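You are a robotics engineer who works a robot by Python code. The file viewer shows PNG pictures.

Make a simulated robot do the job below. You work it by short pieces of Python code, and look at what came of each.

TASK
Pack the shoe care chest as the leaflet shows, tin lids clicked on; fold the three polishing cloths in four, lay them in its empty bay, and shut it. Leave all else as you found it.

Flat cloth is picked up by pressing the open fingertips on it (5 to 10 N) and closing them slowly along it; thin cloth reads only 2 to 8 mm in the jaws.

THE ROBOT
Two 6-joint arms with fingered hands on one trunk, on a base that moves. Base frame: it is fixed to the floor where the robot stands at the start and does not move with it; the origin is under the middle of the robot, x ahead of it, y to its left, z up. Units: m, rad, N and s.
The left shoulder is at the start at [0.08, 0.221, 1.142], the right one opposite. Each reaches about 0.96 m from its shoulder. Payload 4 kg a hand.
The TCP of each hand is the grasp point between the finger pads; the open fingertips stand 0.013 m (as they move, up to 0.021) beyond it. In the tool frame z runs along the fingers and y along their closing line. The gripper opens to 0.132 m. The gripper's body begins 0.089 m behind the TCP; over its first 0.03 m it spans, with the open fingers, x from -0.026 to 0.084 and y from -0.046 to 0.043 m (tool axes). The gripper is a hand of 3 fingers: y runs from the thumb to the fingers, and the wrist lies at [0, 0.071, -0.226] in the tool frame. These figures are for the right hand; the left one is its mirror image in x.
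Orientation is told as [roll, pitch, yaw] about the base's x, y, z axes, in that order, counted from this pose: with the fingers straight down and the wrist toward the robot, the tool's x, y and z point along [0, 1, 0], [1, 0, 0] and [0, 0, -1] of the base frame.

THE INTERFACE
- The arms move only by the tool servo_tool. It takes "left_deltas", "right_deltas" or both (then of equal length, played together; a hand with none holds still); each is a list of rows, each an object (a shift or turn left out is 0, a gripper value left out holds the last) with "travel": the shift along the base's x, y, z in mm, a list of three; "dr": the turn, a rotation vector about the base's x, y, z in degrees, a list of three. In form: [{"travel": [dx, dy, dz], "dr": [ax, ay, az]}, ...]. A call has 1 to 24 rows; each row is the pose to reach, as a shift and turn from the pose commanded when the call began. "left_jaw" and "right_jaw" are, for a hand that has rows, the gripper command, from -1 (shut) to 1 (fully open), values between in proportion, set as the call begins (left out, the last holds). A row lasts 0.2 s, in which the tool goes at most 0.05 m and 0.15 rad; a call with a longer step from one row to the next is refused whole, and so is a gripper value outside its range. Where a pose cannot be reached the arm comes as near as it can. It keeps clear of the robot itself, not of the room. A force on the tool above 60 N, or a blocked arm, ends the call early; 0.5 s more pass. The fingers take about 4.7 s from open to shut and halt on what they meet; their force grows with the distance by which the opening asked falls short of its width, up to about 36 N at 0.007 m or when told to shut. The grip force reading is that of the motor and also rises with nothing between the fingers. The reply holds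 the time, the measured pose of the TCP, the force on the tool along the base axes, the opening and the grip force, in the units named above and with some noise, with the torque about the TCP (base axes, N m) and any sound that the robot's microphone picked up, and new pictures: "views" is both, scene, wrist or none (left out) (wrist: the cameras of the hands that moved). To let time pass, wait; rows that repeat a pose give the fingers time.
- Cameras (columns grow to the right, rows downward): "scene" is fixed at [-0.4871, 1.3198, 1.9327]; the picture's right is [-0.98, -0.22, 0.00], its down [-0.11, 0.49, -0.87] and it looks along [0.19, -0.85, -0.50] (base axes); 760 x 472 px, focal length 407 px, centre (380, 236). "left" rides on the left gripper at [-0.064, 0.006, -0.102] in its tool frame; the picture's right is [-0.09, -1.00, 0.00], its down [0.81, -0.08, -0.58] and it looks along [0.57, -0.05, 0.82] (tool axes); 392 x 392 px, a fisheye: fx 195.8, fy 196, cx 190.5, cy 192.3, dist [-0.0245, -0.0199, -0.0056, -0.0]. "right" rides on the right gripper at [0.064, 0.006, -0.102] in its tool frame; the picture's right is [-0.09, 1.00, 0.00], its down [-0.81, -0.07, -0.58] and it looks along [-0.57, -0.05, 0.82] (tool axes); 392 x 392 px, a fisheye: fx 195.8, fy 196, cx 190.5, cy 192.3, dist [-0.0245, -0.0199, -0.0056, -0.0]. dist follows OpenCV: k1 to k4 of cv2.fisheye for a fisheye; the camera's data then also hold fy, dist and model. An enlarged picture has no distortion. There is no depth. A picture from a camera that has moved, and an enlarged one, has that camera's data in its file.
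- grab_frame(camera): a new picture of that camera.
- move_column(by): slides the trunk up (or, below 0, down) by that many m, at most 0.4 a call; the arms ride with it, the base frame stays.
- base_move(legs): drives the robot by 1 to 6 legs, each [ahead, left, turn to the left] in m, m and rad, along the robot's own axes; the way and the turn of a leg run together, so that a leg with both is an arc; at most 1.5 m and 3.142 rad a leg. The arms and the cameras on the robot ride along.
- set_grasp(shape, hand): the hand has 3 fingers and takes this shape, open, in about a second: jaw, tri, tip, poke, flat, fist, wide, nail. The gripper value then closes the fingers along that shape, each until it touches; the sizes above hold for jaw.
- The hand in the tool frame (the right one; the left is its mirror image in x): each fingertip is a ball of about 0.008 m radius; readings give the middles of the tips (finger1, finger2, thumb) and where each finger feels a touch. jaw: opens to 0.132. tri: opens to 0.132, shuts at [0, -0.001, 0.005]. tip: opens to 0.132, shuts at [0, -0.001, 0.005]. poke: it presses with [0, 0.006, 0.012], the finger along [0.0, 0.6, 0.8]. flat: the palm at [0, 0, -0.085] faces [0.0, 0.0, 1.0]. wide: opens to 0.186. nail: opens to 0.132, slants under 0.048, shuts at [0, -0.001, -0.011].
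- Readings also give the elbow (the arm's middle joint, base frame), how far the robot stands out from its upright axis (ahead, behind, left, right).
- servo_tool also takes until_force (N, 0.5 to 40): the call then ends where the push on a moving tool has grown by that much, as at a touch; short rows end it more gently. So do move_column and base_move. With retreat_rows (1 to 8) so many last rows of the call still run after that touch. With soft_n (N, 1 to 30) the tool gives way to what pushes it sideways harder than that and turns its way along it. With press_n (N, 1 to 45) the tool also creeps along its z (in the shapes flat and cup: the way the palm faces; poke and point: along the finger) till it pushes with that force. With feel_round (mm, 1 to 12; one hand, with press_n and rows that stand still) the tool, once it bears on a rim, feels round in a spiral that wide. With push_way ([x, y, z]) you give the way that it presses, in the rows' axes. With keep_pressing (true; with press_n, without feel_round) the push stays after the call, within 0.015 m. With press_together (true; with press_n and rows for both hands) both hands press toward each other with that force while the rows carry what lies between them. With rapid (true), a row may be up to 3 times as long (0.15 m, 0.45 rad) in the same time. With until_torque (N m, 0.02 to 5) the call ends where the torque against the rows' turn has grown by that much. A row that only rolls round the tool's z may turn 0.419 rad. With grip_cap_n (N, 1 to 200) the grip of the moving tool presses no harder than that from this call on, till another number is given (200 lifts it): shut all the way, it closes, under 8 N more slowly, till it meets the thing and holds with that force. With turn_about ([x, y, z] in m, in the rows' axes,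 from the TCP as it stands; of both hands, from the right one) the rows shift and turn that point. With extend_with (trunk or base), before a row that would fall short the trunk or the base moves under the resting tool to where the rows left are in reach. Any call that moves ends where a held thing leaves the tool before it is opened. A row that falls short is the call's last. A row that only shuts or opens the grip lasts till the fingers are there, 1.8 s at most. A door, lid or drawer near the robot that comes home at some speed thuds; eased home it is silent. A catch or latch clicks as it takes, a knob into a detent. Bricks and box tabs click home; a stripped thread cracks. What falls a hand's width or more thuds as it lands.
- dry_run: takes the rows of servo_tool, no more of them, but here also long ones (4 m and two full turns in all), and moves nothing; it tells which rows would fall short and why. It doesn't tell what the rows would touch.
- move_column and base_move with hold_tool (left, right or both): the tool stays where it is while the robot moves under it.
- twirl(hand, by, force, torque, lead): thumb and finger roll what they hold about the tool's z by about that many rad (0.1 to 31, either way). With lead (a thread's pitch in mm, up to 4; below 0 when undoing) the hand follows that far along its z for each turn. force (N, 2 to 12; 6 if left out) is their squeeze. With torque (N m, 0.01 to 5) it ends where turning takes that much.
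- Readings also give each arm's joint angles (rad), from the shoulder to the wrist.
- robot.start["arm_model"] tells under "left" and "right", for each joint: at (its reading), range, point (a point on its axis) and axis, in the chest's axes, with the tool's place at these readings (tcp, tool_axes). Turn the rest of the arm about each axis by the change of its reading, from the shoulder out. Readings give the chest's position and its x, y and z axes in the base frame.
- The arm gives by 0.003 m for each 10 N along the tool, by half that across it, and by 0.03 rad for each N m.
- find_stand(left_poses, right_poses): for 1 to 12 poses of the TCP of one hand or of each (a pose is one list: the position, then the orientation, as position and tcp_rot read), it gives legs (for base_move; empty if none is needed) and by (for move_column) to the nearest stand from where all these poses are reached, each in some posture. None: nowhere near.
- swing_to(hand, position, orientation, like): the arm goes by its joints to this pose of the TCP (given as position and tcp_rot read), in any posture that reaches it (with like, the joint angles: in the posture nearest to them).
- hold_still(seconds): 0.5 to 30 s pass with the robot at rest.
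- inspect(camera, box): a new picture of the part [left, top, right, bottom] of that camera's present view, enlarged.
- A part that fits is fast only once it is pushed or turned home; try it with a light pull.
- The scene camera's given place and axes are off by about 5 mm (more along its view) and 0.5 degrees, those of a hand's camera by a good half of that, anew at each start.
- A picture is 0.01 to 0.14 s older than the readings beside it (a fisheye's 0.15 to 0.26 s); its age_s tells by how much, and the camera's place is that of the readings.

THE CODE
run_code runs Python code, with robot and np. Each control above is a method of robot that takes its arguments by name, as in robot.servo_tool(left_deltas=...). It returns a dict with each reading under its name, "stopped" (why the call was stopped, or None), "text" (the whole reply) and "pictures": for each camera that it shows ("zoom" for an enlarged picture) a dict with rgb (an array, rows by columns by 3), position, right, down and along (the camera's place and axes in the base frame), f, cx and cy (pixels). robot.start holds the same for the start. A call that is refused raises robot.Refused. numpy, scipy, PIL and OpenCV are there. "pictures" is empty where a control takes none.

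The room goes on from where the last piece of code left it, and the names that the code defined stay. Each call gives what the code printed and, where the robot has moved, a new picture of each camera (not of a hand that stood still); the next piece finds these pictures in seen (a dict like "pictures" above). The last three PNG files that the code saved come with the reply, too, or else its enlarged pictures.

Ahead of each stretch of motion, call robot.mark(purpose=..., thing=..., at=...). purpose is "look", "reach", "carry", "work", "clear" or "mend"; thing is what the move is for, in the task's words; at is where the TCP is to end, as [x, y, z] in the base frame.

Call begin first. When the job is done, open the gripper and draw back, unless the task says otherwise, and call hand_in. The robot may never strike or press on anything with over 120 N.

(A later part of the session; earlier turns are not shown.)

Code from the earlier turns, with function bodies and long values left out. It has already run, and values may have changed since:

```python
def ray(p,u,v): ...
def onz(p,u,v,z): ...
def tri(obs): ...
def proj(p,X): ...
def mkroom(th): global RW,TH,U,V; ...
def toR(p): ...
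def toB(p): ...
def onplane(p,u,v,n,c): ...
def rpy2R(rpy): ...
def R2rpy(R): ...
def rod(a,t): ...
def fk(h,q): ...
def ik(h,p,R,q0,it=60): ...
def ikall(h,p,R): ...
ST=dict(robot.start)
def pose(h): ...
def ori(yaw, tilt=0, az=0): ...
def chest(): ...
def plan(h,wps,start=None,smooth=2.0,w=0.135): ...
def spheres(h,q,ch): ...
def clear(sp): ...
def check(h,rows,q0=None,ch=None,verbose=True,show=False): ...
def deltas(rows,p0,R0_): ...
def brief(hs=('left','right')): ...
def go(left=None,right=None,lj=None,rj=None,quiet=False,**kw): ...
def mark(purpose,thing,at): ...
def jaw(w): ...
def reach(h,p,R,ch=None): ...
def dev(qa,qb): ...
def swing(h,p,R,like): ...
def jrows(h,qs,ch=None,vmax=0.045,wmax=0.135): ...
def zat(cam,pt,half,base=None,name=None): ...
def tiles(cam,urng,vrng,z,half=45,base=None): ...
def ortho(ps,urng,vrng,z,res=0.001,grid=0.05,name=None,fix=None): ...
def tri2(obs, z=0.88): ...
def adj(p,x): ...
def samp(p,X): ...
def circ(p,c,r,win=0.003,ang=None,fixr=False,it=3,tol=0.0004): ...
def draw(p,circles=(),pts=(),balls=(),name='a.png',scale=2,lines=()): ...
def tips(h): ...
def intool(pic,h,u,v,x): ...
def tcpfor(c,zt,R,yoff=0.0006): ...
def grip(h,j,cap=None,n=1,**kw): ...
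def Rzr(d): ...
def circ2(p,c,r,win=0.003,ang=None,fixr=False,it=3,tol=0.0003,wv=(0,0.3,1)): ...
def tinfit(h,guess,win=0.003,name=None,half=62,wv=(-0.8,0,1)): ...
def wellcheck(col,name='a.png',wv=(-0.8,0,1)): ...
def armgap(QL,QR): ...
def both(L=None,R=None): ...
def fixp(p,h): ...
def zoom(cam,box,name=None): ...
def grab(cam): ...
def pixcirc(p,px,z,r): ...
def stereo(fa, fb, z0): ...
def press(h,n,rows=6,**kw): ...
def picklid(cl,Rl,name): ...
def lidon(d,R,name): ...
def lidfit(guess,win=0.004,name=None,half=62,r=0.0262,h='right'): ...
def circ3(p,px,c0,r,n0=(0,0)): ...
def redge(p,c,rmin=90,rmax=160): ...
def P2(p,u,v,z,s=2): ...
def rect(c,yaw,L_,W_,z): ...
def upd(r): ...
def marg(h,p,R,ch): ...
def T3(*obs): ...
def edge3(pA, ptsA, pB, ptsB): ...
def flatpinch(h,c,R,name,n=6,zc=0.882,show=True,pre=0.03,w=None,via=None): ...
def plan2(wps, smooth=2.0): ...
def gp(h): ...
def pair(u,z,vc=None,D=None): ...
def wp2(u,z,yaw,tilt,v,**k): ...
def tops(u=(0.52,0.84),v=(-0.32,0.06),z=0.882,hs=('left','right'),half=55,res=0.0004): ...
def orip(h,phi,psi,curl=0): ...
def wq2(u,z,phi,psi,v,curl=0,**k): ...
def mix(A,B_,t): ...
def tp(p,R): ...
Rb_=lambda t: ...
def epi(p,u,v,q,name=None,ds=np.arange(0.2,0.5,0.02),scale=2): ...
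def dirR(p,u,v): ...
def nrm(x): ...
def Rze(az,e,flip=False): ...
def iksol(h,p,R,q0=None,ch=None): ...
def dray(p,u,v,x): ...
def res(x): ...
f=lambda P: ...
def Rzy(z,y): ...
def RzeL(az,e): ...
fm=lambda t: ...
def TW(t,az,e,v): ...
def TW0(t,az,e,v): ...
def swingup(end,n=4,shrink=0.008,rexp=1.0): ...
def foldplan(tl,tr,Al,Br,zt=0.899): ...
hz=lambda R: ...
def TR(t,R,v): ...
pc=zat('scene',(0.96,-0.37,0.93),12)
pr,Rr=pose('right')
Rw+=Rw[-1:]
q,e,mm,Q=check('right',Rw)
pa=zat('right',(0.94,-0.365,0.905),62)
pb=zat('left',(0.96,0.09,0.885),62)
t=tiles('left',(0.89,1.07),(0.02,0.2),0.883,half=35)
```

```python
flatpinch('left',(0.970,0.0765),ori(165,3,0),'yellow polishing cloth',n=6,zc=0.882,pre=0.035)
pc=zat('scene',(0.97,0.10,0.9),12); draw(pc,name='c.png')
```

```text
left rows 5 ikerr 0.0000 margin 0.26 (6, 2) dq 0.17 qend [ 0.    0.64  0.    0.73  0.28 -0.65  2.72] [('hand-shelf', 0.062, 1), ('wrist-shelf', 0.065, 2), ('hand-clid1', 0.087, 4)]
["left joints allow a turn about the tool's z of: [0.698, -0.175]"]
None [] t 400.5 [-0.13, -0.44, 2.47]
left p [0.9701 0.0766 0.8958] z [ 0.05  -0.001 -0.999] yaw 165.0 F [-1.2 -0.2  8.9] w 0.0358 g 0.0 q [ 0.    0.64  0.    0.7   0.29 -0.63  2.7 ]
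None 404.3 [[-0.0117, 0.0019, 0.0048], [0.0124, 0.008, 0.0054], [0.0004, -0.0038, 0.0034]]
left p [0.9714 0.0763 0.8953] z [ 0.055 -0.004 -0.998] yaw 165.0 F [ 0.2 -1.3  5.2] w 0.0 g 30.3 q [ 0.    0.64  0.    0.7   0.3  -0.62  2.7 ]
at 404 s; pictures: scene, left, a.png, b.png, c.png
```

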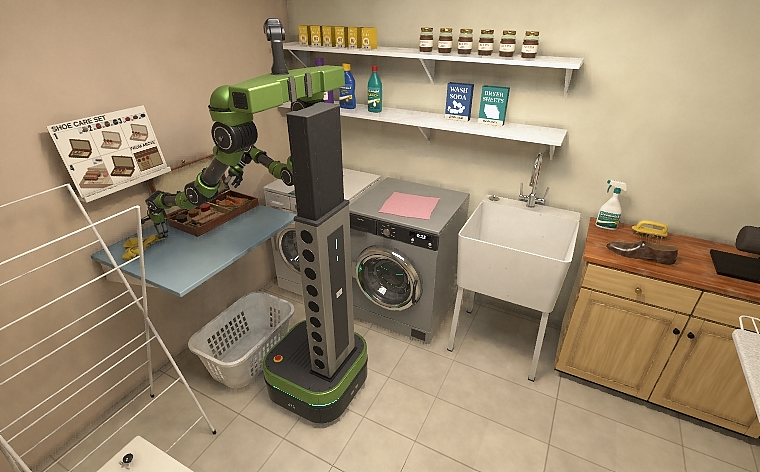

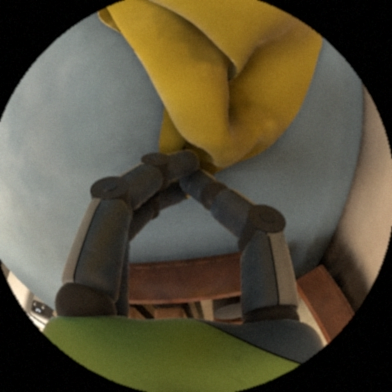

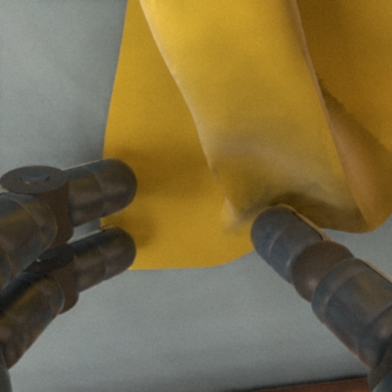

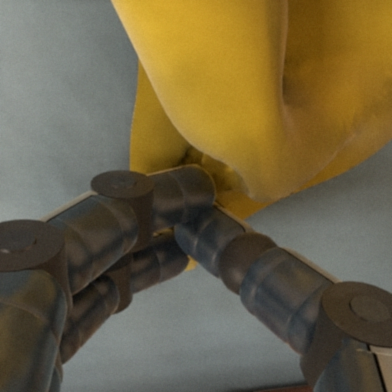

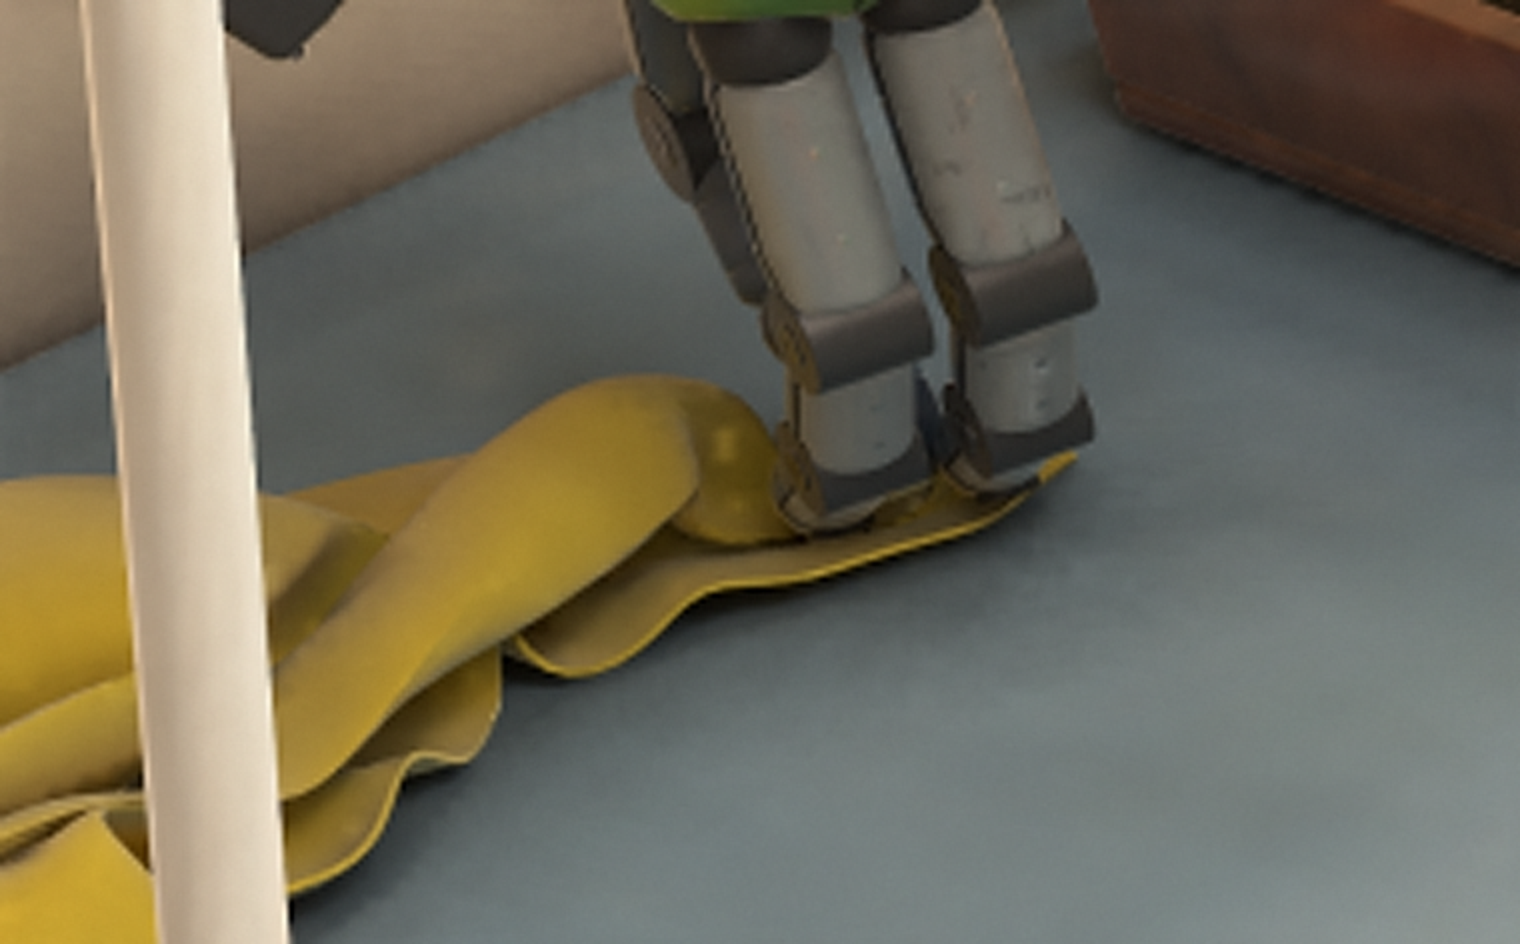

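```python
pl,Rl=pose('left')
L=plan('left',[(pl+[-0.008,0,0.035],Rl,0.012)],smooth=1.2);L+=L[-1:]
mark('carry','yellow polishing cloth',L[-1][0])
r=go(L,None);print(ST['left_fingertips'])
pb=zoom('left',[130,120,250,240]); draw(pb,name='b.png',scale=2)
pc=zat('scene',(0.965,0.09,0.915),10); draw(pc,name='c.png')
```

```text
["left joints allow a turn about the tool's z of: [1.047, 0.0]"]
left p [0.9615 0.0761 0.9266] z [ 0.052 -0.002 -0.999] yaw 165.0 F [ 0.7 -0.  -1.2] w 0.0 g 29.8 q [ 0.    0.56  0.    0.94  0.24 -0.78  2.77]
[[-0.0124, 0.0007, 0.0039], [0.0124, 0.008, 0.0054], [0.0002, -0.001, 0.0036]]
at 406 s; pictures: scene, left, b.png, c.png
```

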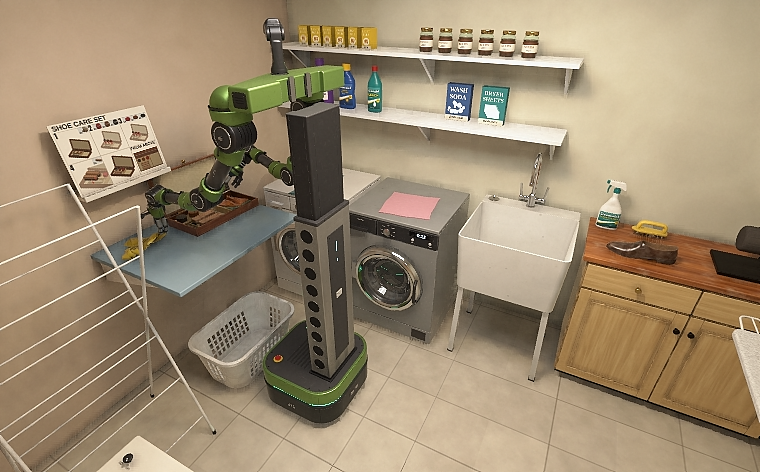

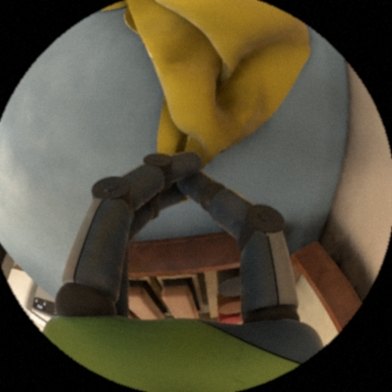

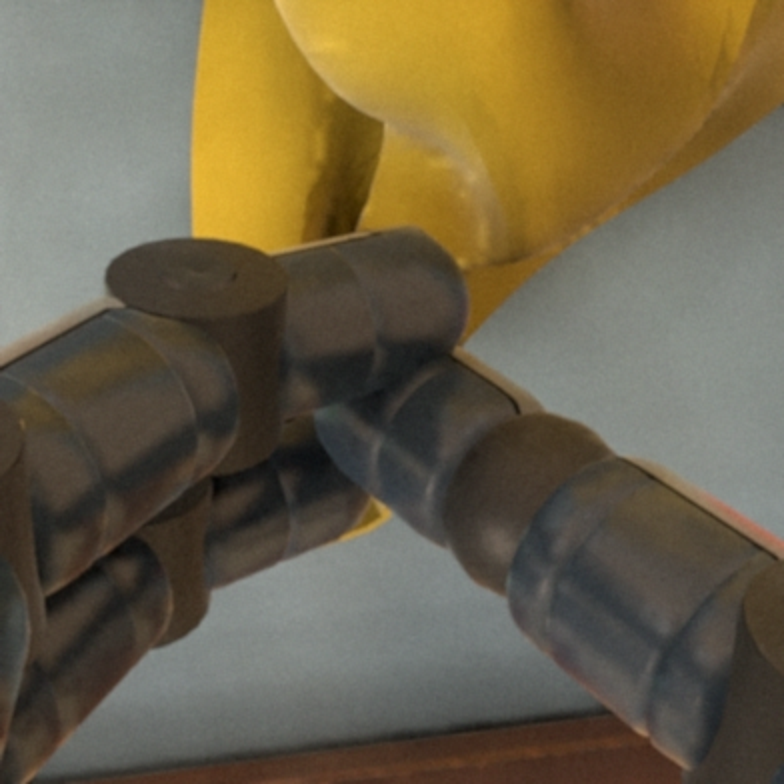

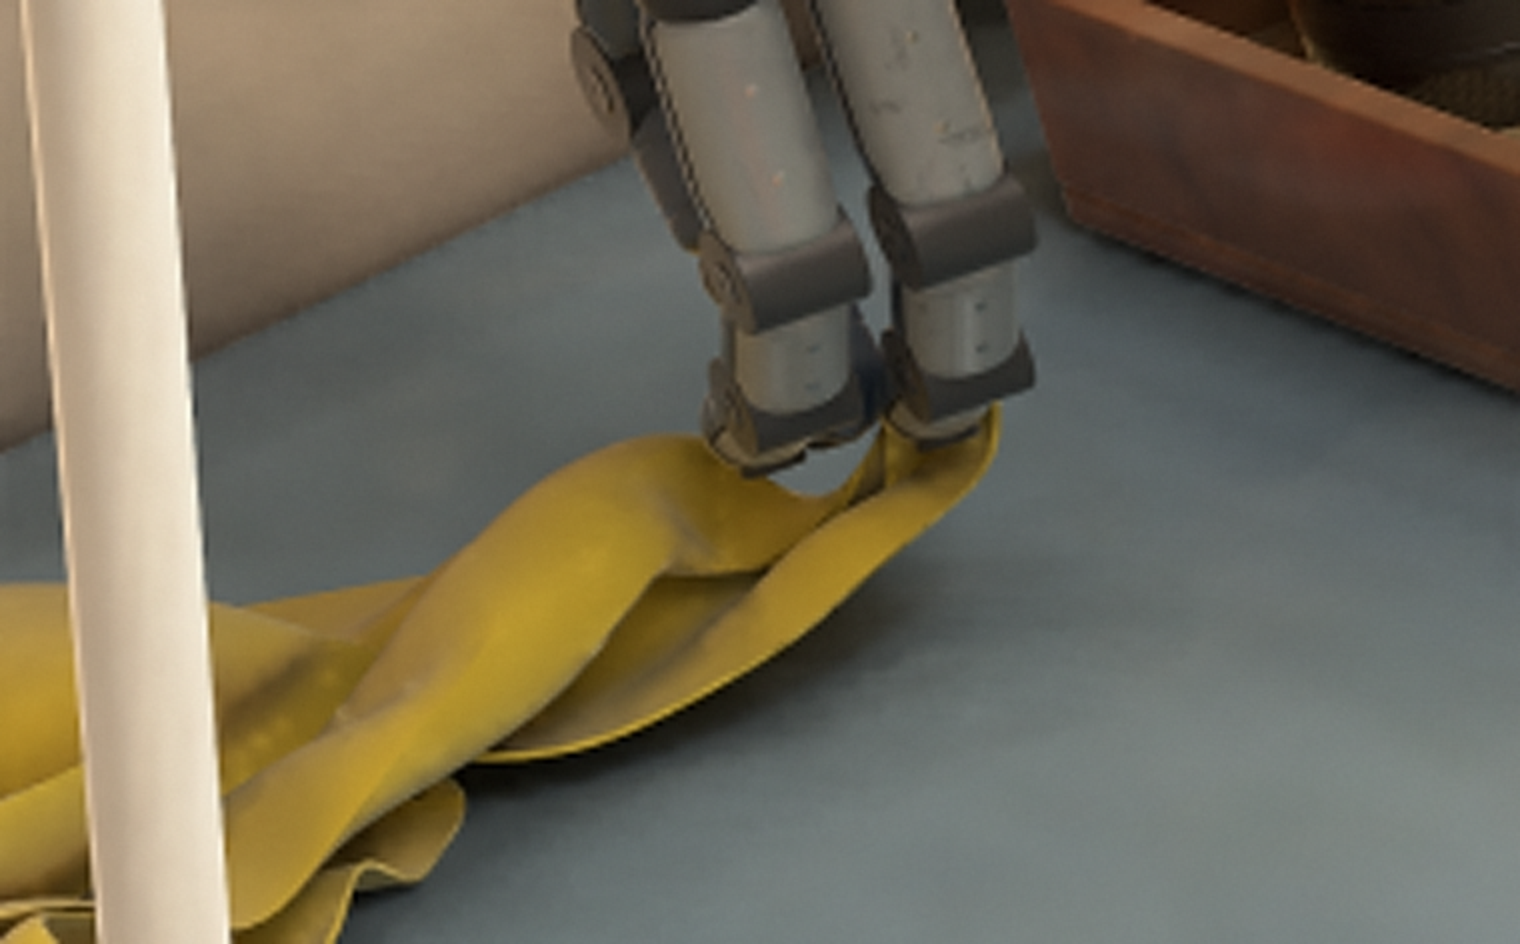

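```python
Re=ori(50,68,-18)
L=plan('left',[((0.915,0.085,1.0),ori(140,14,0),0.025),((0.81,0.07,1.13),ori(95,40,-8),0.03),((0.745,0.0,1.28),Re,0.03)]);L+=L[-1:]
Rw=plan('right',[((0.80,-0.32,1.08),ori(-70,50,25),0.02),((0.66,-0.21,1.09),Rze(52,0),0.02)])
print(len(L),len(Rw));both(L,Rw)
```

```text
20 17
left rows 20 ikerr 0.0000 margin 0.05 (3, 18) dq 0.15 qend [ 0.11 -0.01  0.    2.52  0.96 -1.79  0.95] [('hand-shelf', 0.064, 0), ('wrist-shelf', 0.077, 0), ('hand-leaf', 0.092, 0)]
right rows 17 ikerr 0.0000 margin 0.09 (5, 16) dq 0.10 qend [ 0.31 -0.26  0.    1.8   1.56 -1.91 -0.03] [('wrist-table', 0.133, 16), ('hand-clid3', 0.147, 0), ('hand-clid2', 0.157, 0)]
arm gap 0.246 ('fing', 'fing', 16)
at 406 s; pictures: none, as the robot has not moved
```

```python
mark('carry','yellow polishing cloth',(0.745,0.0,1.28))
r=go(L,Rw);print(ST['left_fingertips'])
```

```text
["left joints allow a turn about the tool's z of: [0.349, -1.92]", "right joints allow a turn about the tool's z of: [2.967, -2.793]"]
left p [0.7451 0.0003 1.2813] z [ 0.881 -0.292 -0.373] yaw 63.1 F [ 1.   1.5 -1.9] w 0.0 g 29.6 q [ 0.11 -0.    0.    2.52  0.96 -1.8   0.94]
right p [ 0.6594 -0.2101  1.0905] z [0.615 0.788 0.003] yaw -38.0 F [-5.9 -1.   0. ] w 0.0362 g 0.1 q [ 0.31 -0.26  0.    1.8   1.56 -1.92 -0.04]
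[[-0.0124, 0.0004, 0.003], [0.0125, 0.0085, 0.0056], [-0.0004, 0.0004, 0.0015]]
at 410 s; pictures: scene, right, left
```

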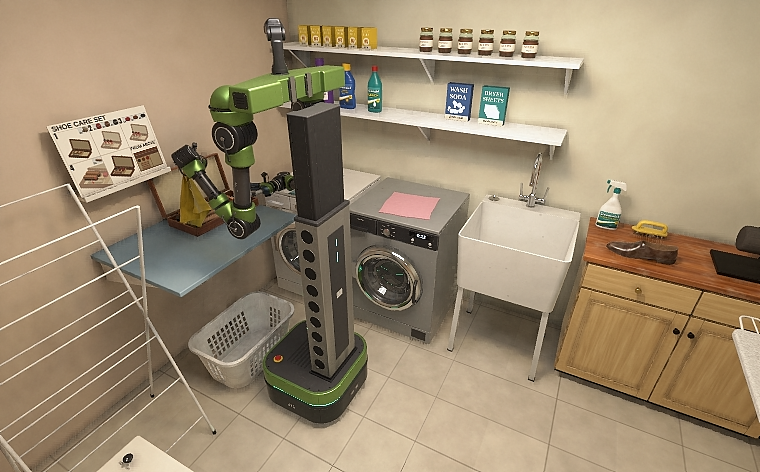

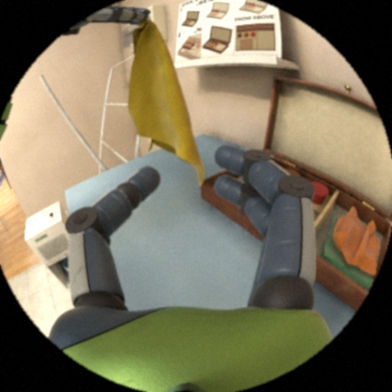

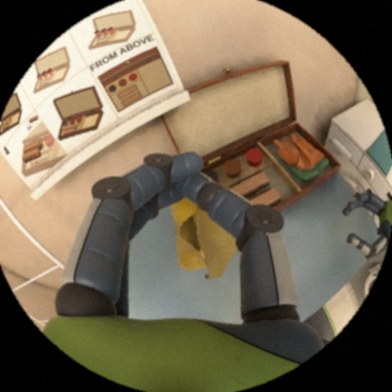

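```python
pa=zat('right',(0.75,0.0,1.10),85); draw(pa,name='a.png',scale=3)
pb=zoom('left',[130,130,300,300]); draw(pb,name='b.png',scale=2)
pc=zat('scene',(0.75,0.0,1.10),36); draw(pc,name='c.png')
```

```text
at 413 s; pictures: a.png, b.png, c.png
```

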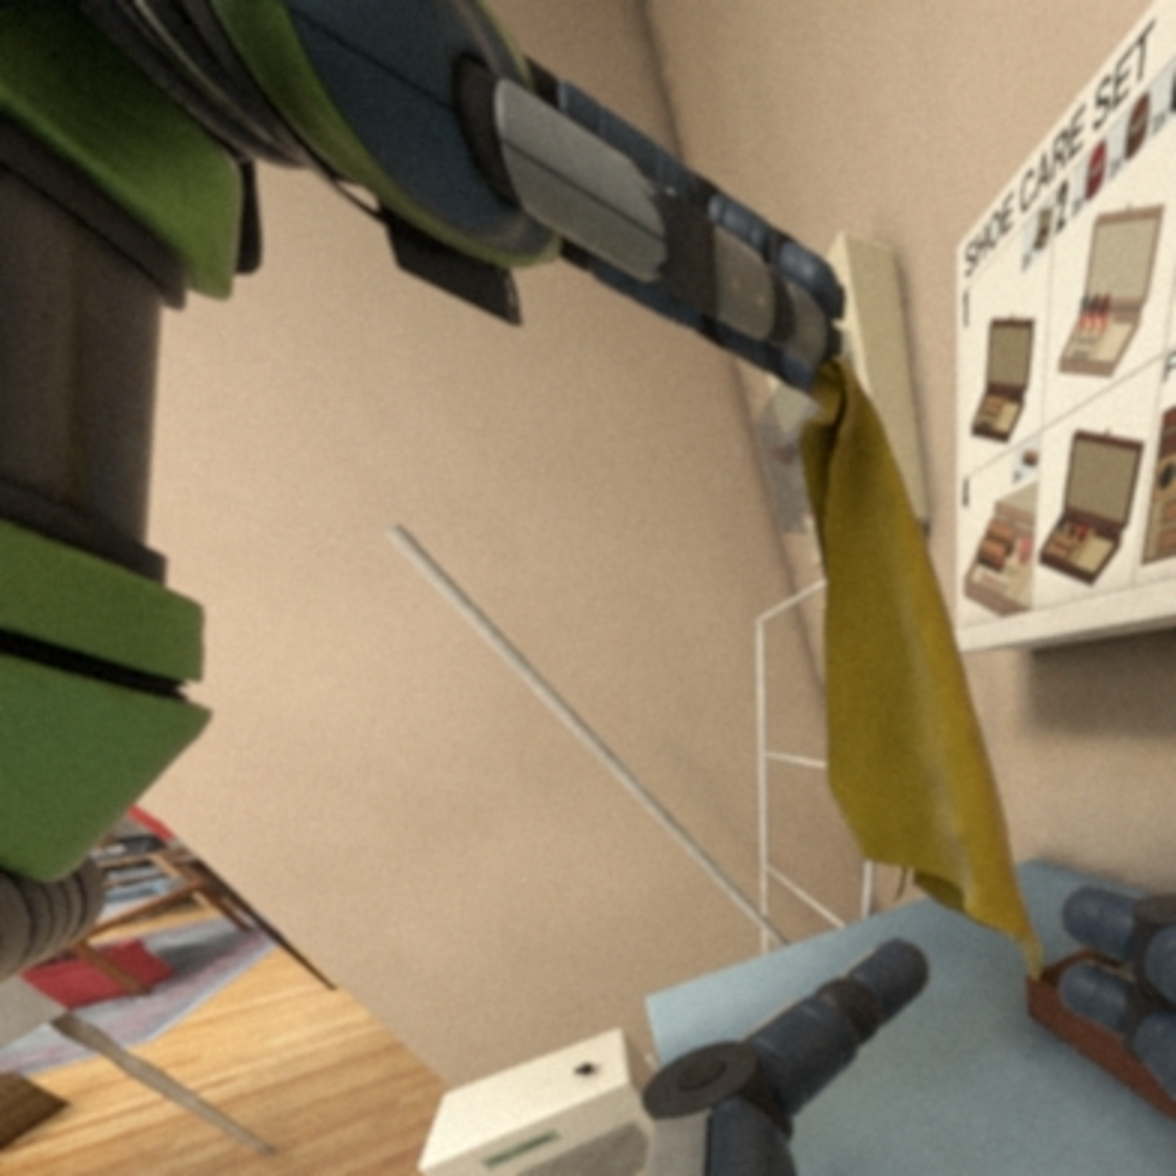

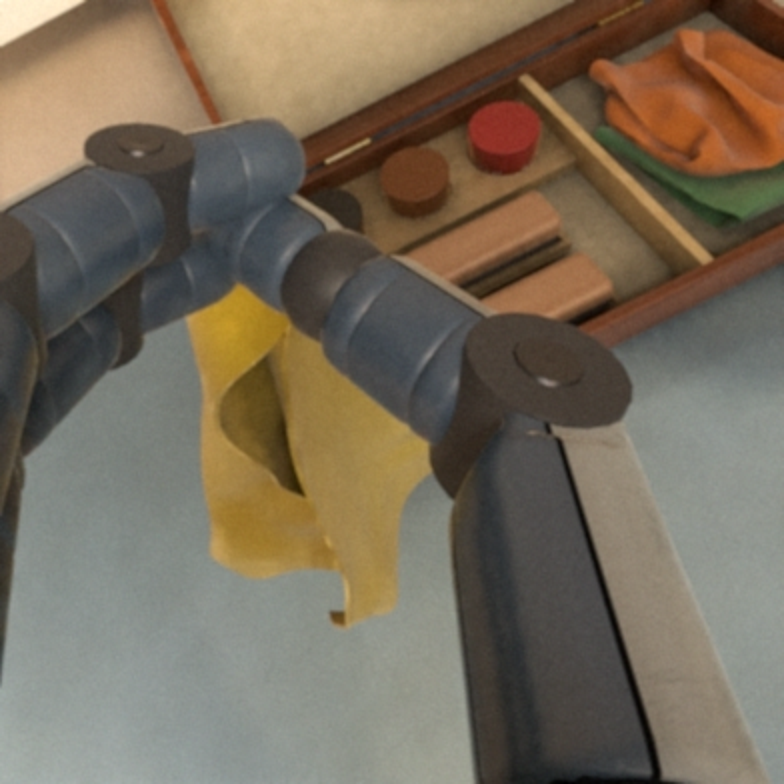

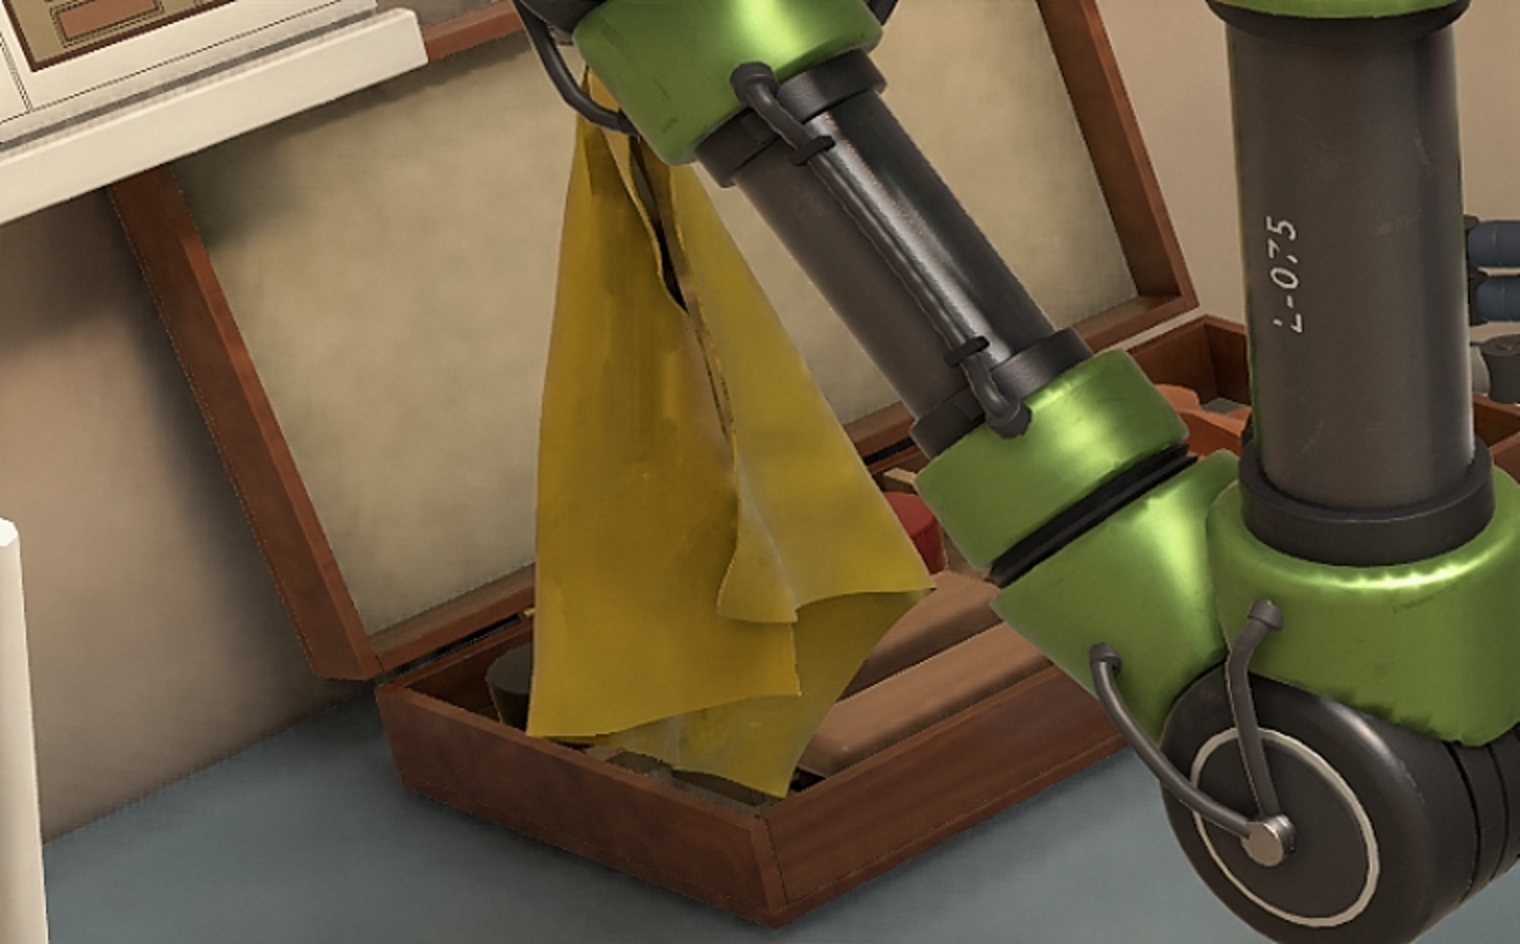

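```python
pa=zat('right',(0.73,0.01,1.02),42); draw(pa,name='a.png',scale=3)
pb=zat('left',(0.72,0.01,1.03),40); draw(pb,name='b.png',scale=3)
pc=zat('scene',(0.73,0.01,1.03),18); draw(pc,name='c.png')
```

```text
at 413 s; pictures: a.png, b.png, c.png
```

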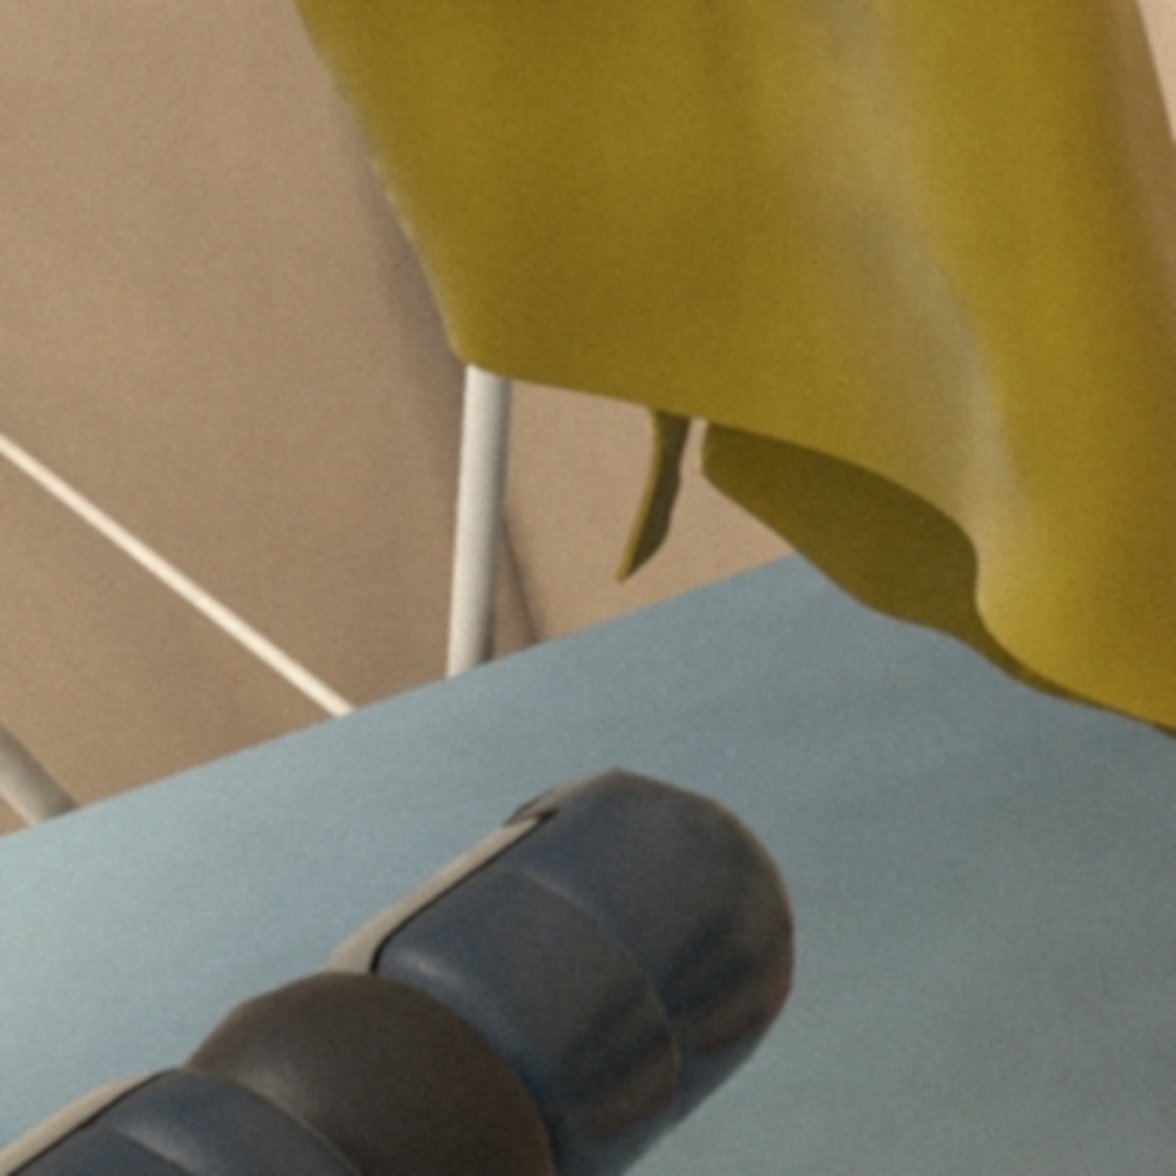

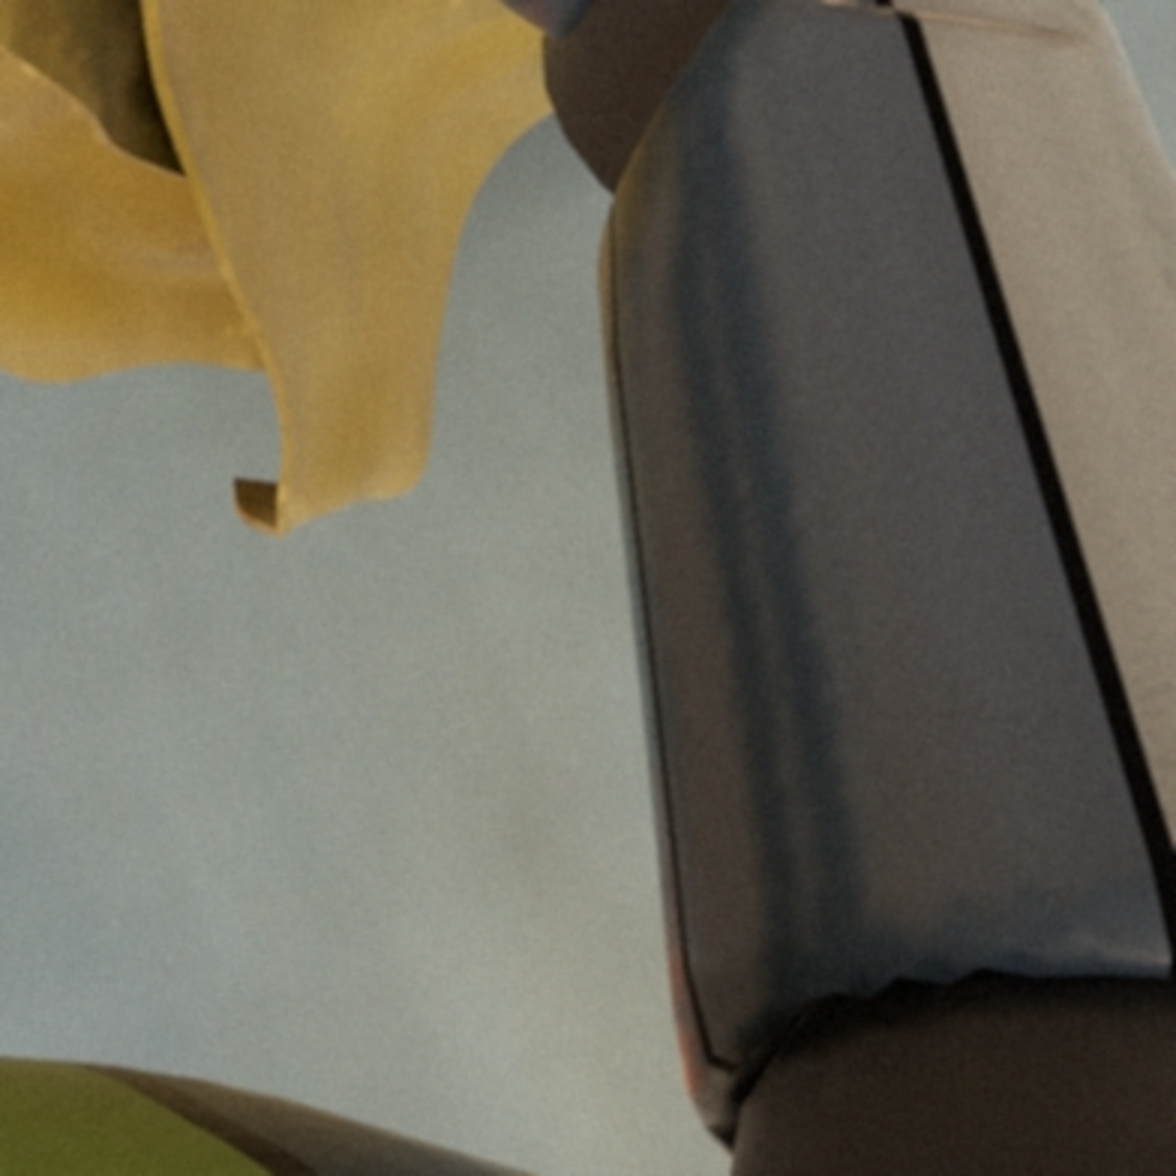

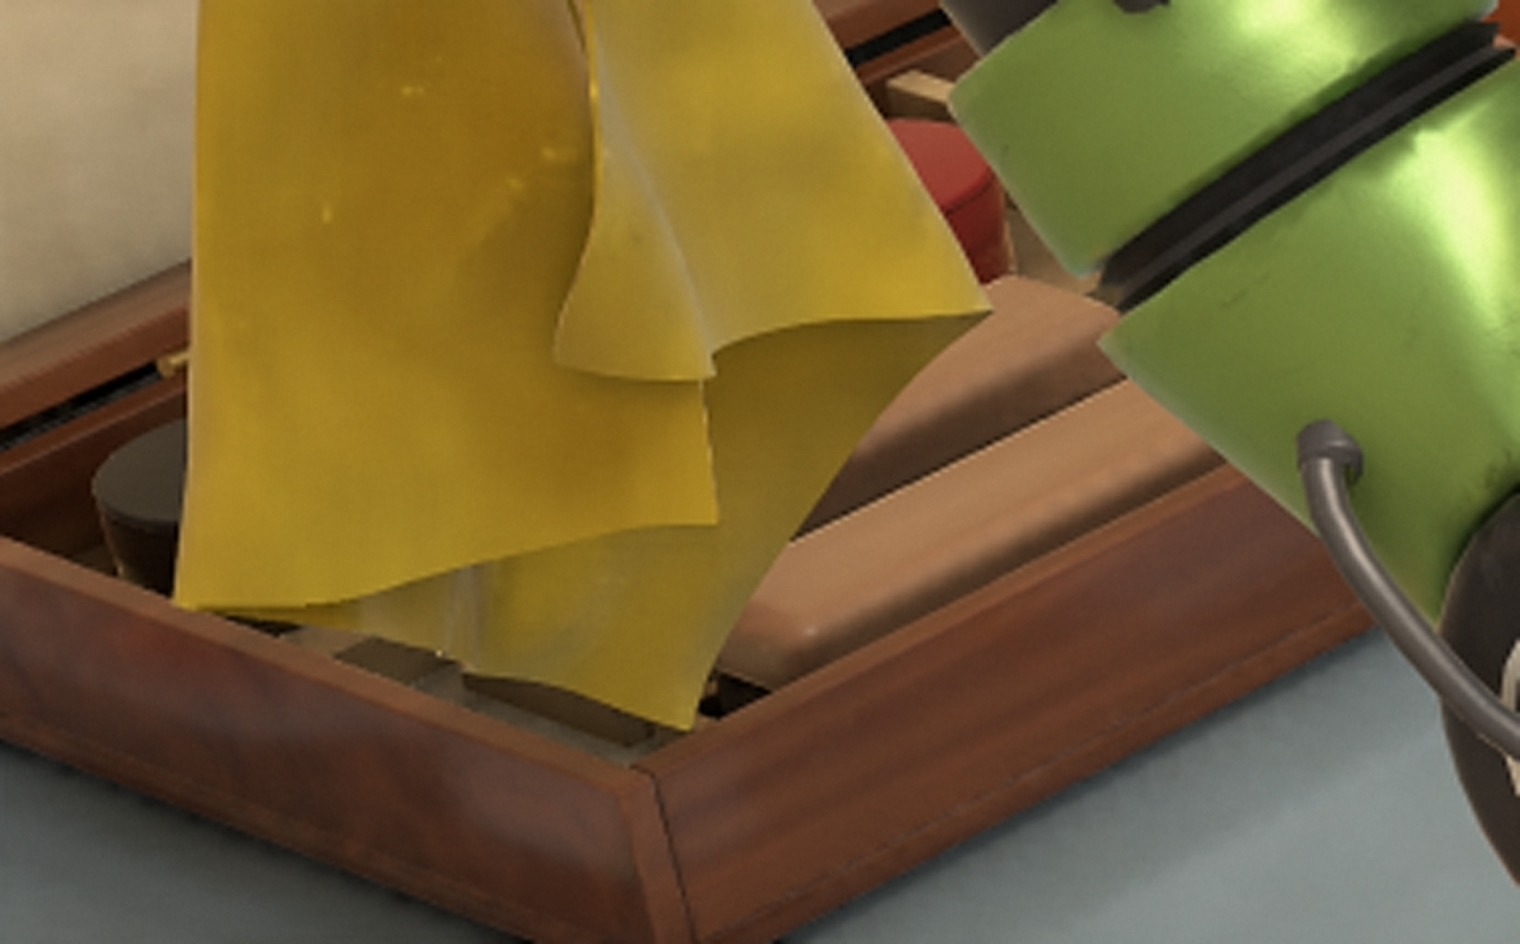

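```python
print('L corner',T3((pa,620/3,582/3),(pc,717/2,523/2)))
print('R bend',T3((pa,465/3,360/3),(pc,716/2,377/2),(pb,415/3,490/3)))
print('R tip',T3((pc,555/2,360/2),(pb,240/3,515/3)),T3((pc,557/2,330/2),(pb,235/3,480/3)))
print('L hem',edge3(pc,np.array([(680,524),(620,530),(550,547),(470,566),(380,592),(280,606),(180,607)])/2,pb,np.array([(330,380),(260,370),(170,364),(100,376),(50,383),(0,375),(-100,330)])/3).round(4))
print('L hem r',edge3(pc,np.array([(680,524),(620,530),(550,547),(470,566),(380,592),(280,606)])/2,pa,np.array([(620,582),(660,548),(675,500),(682,460),(690,420)])/3).round(4))
print('L edge',edge3(pc,np.array([(714,490),(710,440),(702,385)])/2,pa,np.array([(620,582),(640,520),(653,450),(648,410),(630,340)])/3).round(4))
print('R hem',edge3(pc,np.array([(714,356),(760,334),(830,320),(900,318),(988,311)])/2,pa,np.array([(465,360),(520,381),(640,405),(760,432),(880,470),(950,515),(975,560),(980,610),(1020,660),(1100,700),(1176,728)])/3).round(4))
```

```text
L corner (array([0.7318, 0.0203, 1.0249]), [0.0009, 0.0009])
R bend (array([0.7191, 0.0227, 1.0599]), [0.0019, 0.0022, 0.0014])
R tip (array([0.7275, 0.0456, 1.0695]), [0.0008, 0.0008]) (array([0.7304, 0.0429, 1.0735]), [0.0002, 0.0002])
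L hem [[0.7432 0.0247 1.023  0.0047]
 [0.7468 0.0286 1.0228 0.    ]
 [0.7536 0.0385 1.0222 0.    ]
 [0.7606 0.05   1.0221 0.    ]
 [0.7659 0.0651 1.0227 0.    ]
 [0.7739 0.0793 1.0246 0.0001]
 [0.7859 0.09   1.0265 0.0001]]
L hem r [[0.7358 0.0243 1.0247 0.    ]
 [0.7439 0.0306 1.0244 0.0001]
 [0.7507 0.0404 1.0239 0.    ]
 [0.7582 0.0517 1.0235 0.    ]
 [0.766  0.0649 1.0225 0.    ]
 [0.7751 0.0784 1.0238 0.0001]]
L edge [[0.733  0.0179 1.0292 0.0001]
 [0.7356 0.0143 1.0372 0.    ]
 [0.738  0.0114 1.0464 0.    ]]
R hem [[ 0.7213  0.0197  1.0601  0.    ]
 [ 0.765  -0.0226  1.0351  0.    ]
 [ 0.7603 -0.0343  1.0338  0.    ]
 [ 0.7545 -0.0447  1.0309  0.    ]
 [ 0.7622 -0.0692  1.0204  0.0008]]
at 413 s; pictures: none, as the robot has not moved
```

```python
print(edge3(pa,np.array([(520,381),(640,405),(760,432),(880,470),(950,515),(978,590)])/3,pb,np.array([(415,490),(428,450),(434,380),(445,300),(468,205),(490,165),(520,135),(555,115)])/3).round(4))
ch2=(chest()[0]+[0,0,0.07],chest()[1])
for az in (45,55):
  for e,z in ((30,1.08),(35,1.113)):
    print(az,e,fm(iksol('right',(0.748,0.028,z),Rze(az,e),ch=ch2)))
print(ST['trunk travel left (down, up)'],ST['right_fingertips'])
```

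```text
[[ 0.7239  0.0182  1.0584  0.    ]
 [ 0.7367  0.0094  1.0533  0.    ]
 [ 0.749  -0.0006  1.0481  0.0001]
 [ 0.7595 -0.0138  1.0425  0.    ]
 [ 0.7624 -0.0253  1.0378  0.0004]
 [ 0.7651 -0.0259  1.0262  0.    ]]
45 30 [0.0117, 0.47, 'wrist-table', 0.036, array([-0.49,  0.33,  0.  ,  0.51,  2.2 , -1.48, -1.21])]
45 35 [0.0029, 0.13, 'wrist-table', 0.042, array([-0.49,  0.52,  0.  ,  0.16,  2.22, -1.65, -1.39])]
55 30 [0.0281, 0.36, 'wrist-table', 0.043, array([-0.42,  0.4 ,  0.  ,  0.43,  2.05, -1.65, -1.12])]
55 35 [0.0202, 0.32, 'wrist-table', 0.053, array([-0.44,  0.42,  0.  ,  0.43,  2.08, -1.69, -1.16])]
[-0.764, 0.076] [[0.0127, 0.0266, 0.0049], [-0.0116, 0.0263, 0.0056], [-0.0004, -0.0268, 0.0046]]
at 413 s; pictures: none, as the robot has not moved
```

```python
gc=np.array([0.750,0.028,1.042])+[-0.005,-0.09,0.07];Rg=Rze(45,33)
mark('reach','yellow polishing cloth',gc)
r=upd(robot.move_column(by=0.07));print(r['stopped'])
pl,Rl=pose('left')
L=plan('left',[(pl+[-0.005,-0.09,0.0],Rl,0.015)],smooth=3.5)
pre=gc-0.06*Rze(45,0)[:,2]+[0,0,-0.018]
Rw=plan('right',[(pre+[-0.02,-0.04,0.02],mix(pose('right')[1],Rg,0.6),0.02,4),(pre,Rze(45,29),0.012)]);Rw+=Rw[-1:]
print(len(L),len(Rw));both(L,Rw);print(fm(iksol('right',gc,Rg)))
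assert check('right',Rw,verbose=False)[1]<1e-3 and check('left',L,verbose=False)[1]<1e-3
r=go(L,Rw,rj=jaw(0.022));print(ST['left_fingertips'])
```

```text
None
10 12
left rows 10 ikerr 0.0000 margin 0.05 (3, 4) dq 0.06 qend [-0.23 -0.    0.    2.51  0.71 -1.65  1.07] [('fore-rack2', 0.227, 0), ('fore-rack3', 0.227, 0), ('wrist-rack2', 0.234, 0)]
right rows 12 ikerr 0.0000 margin 0.11 (5, 0) dq 0.13 qend [-0.17  0.03  0.    0.94  1.99 -1.64 -0.96] [('wrist-table', 0.034, 11), ('hand-table', 0.081, 10), ('fore-table', 0.09, 10)]
arm gap 0.207 ('fing', 'fing', 7)
[0.0, 0.38, 'wrist-table', 0.04, array([-0.28,  0.21,  0.  ,  0.72,  2.08, -1.62, -1.08])]
["left joints allow a turn about the tool's z of: [0.524, -1.571]", "right joints allow a turn about the tool's z of: [0.698, -1.745]"]
left p [ 0.7399 -0.0898  1.3506] z [ 0.881 -0.292 -0.373] yaw 63.1 F [ 1.1  1.1 -1.9] w 0.0 g 30.4 q [-0.23 -0.01  0.    2.52  0.71 -1.65  1.08]
right p [ 0.7028 -0.1042  1.0943] z [0.618 0.622 0.48 ] yaw -45.0 F [-7.3  0.1 -0.5] w 0.0232 g 0.1 q [-0.17  0.02  0.    0.97  1.98 -1.63 -0.95]
[[-0.0124, 0.0004, 0.003], [0.0125, 0.0085, 0.0056], [-0.0004, 0.0004, 0.0015]]
at 418 s; pictures: scene, right, left
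```

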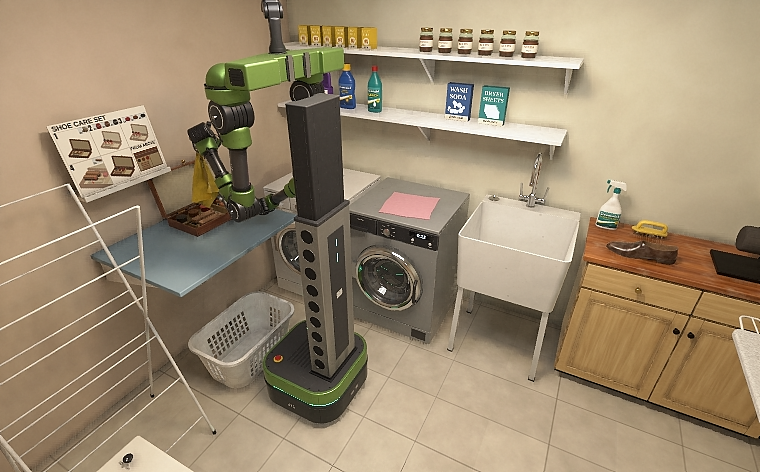

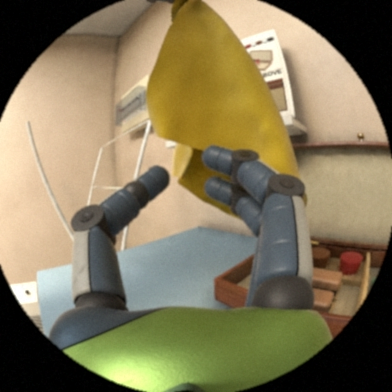

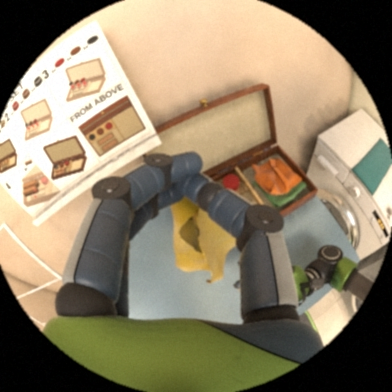

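```python
pa=zoom('right',[120,90,260,230]); draw(pa,name='a.png',scale=3,pts=[gc,np.array([0.7318,0.0203,1.0249])+[-0.005,-0.09,0.07]])
pb=zat('left',gc,40); draw(pb,name='b.png',scale=2)
pc=zat('scene',gc,16); draw(pc,name='c.png',pts=[gc,np.array([0.7318,0.0203,1.0249])+[-0.005,-0.09,0.07]])
```

```text
at 420 s; pictures: a.png, b.png, c.png
```

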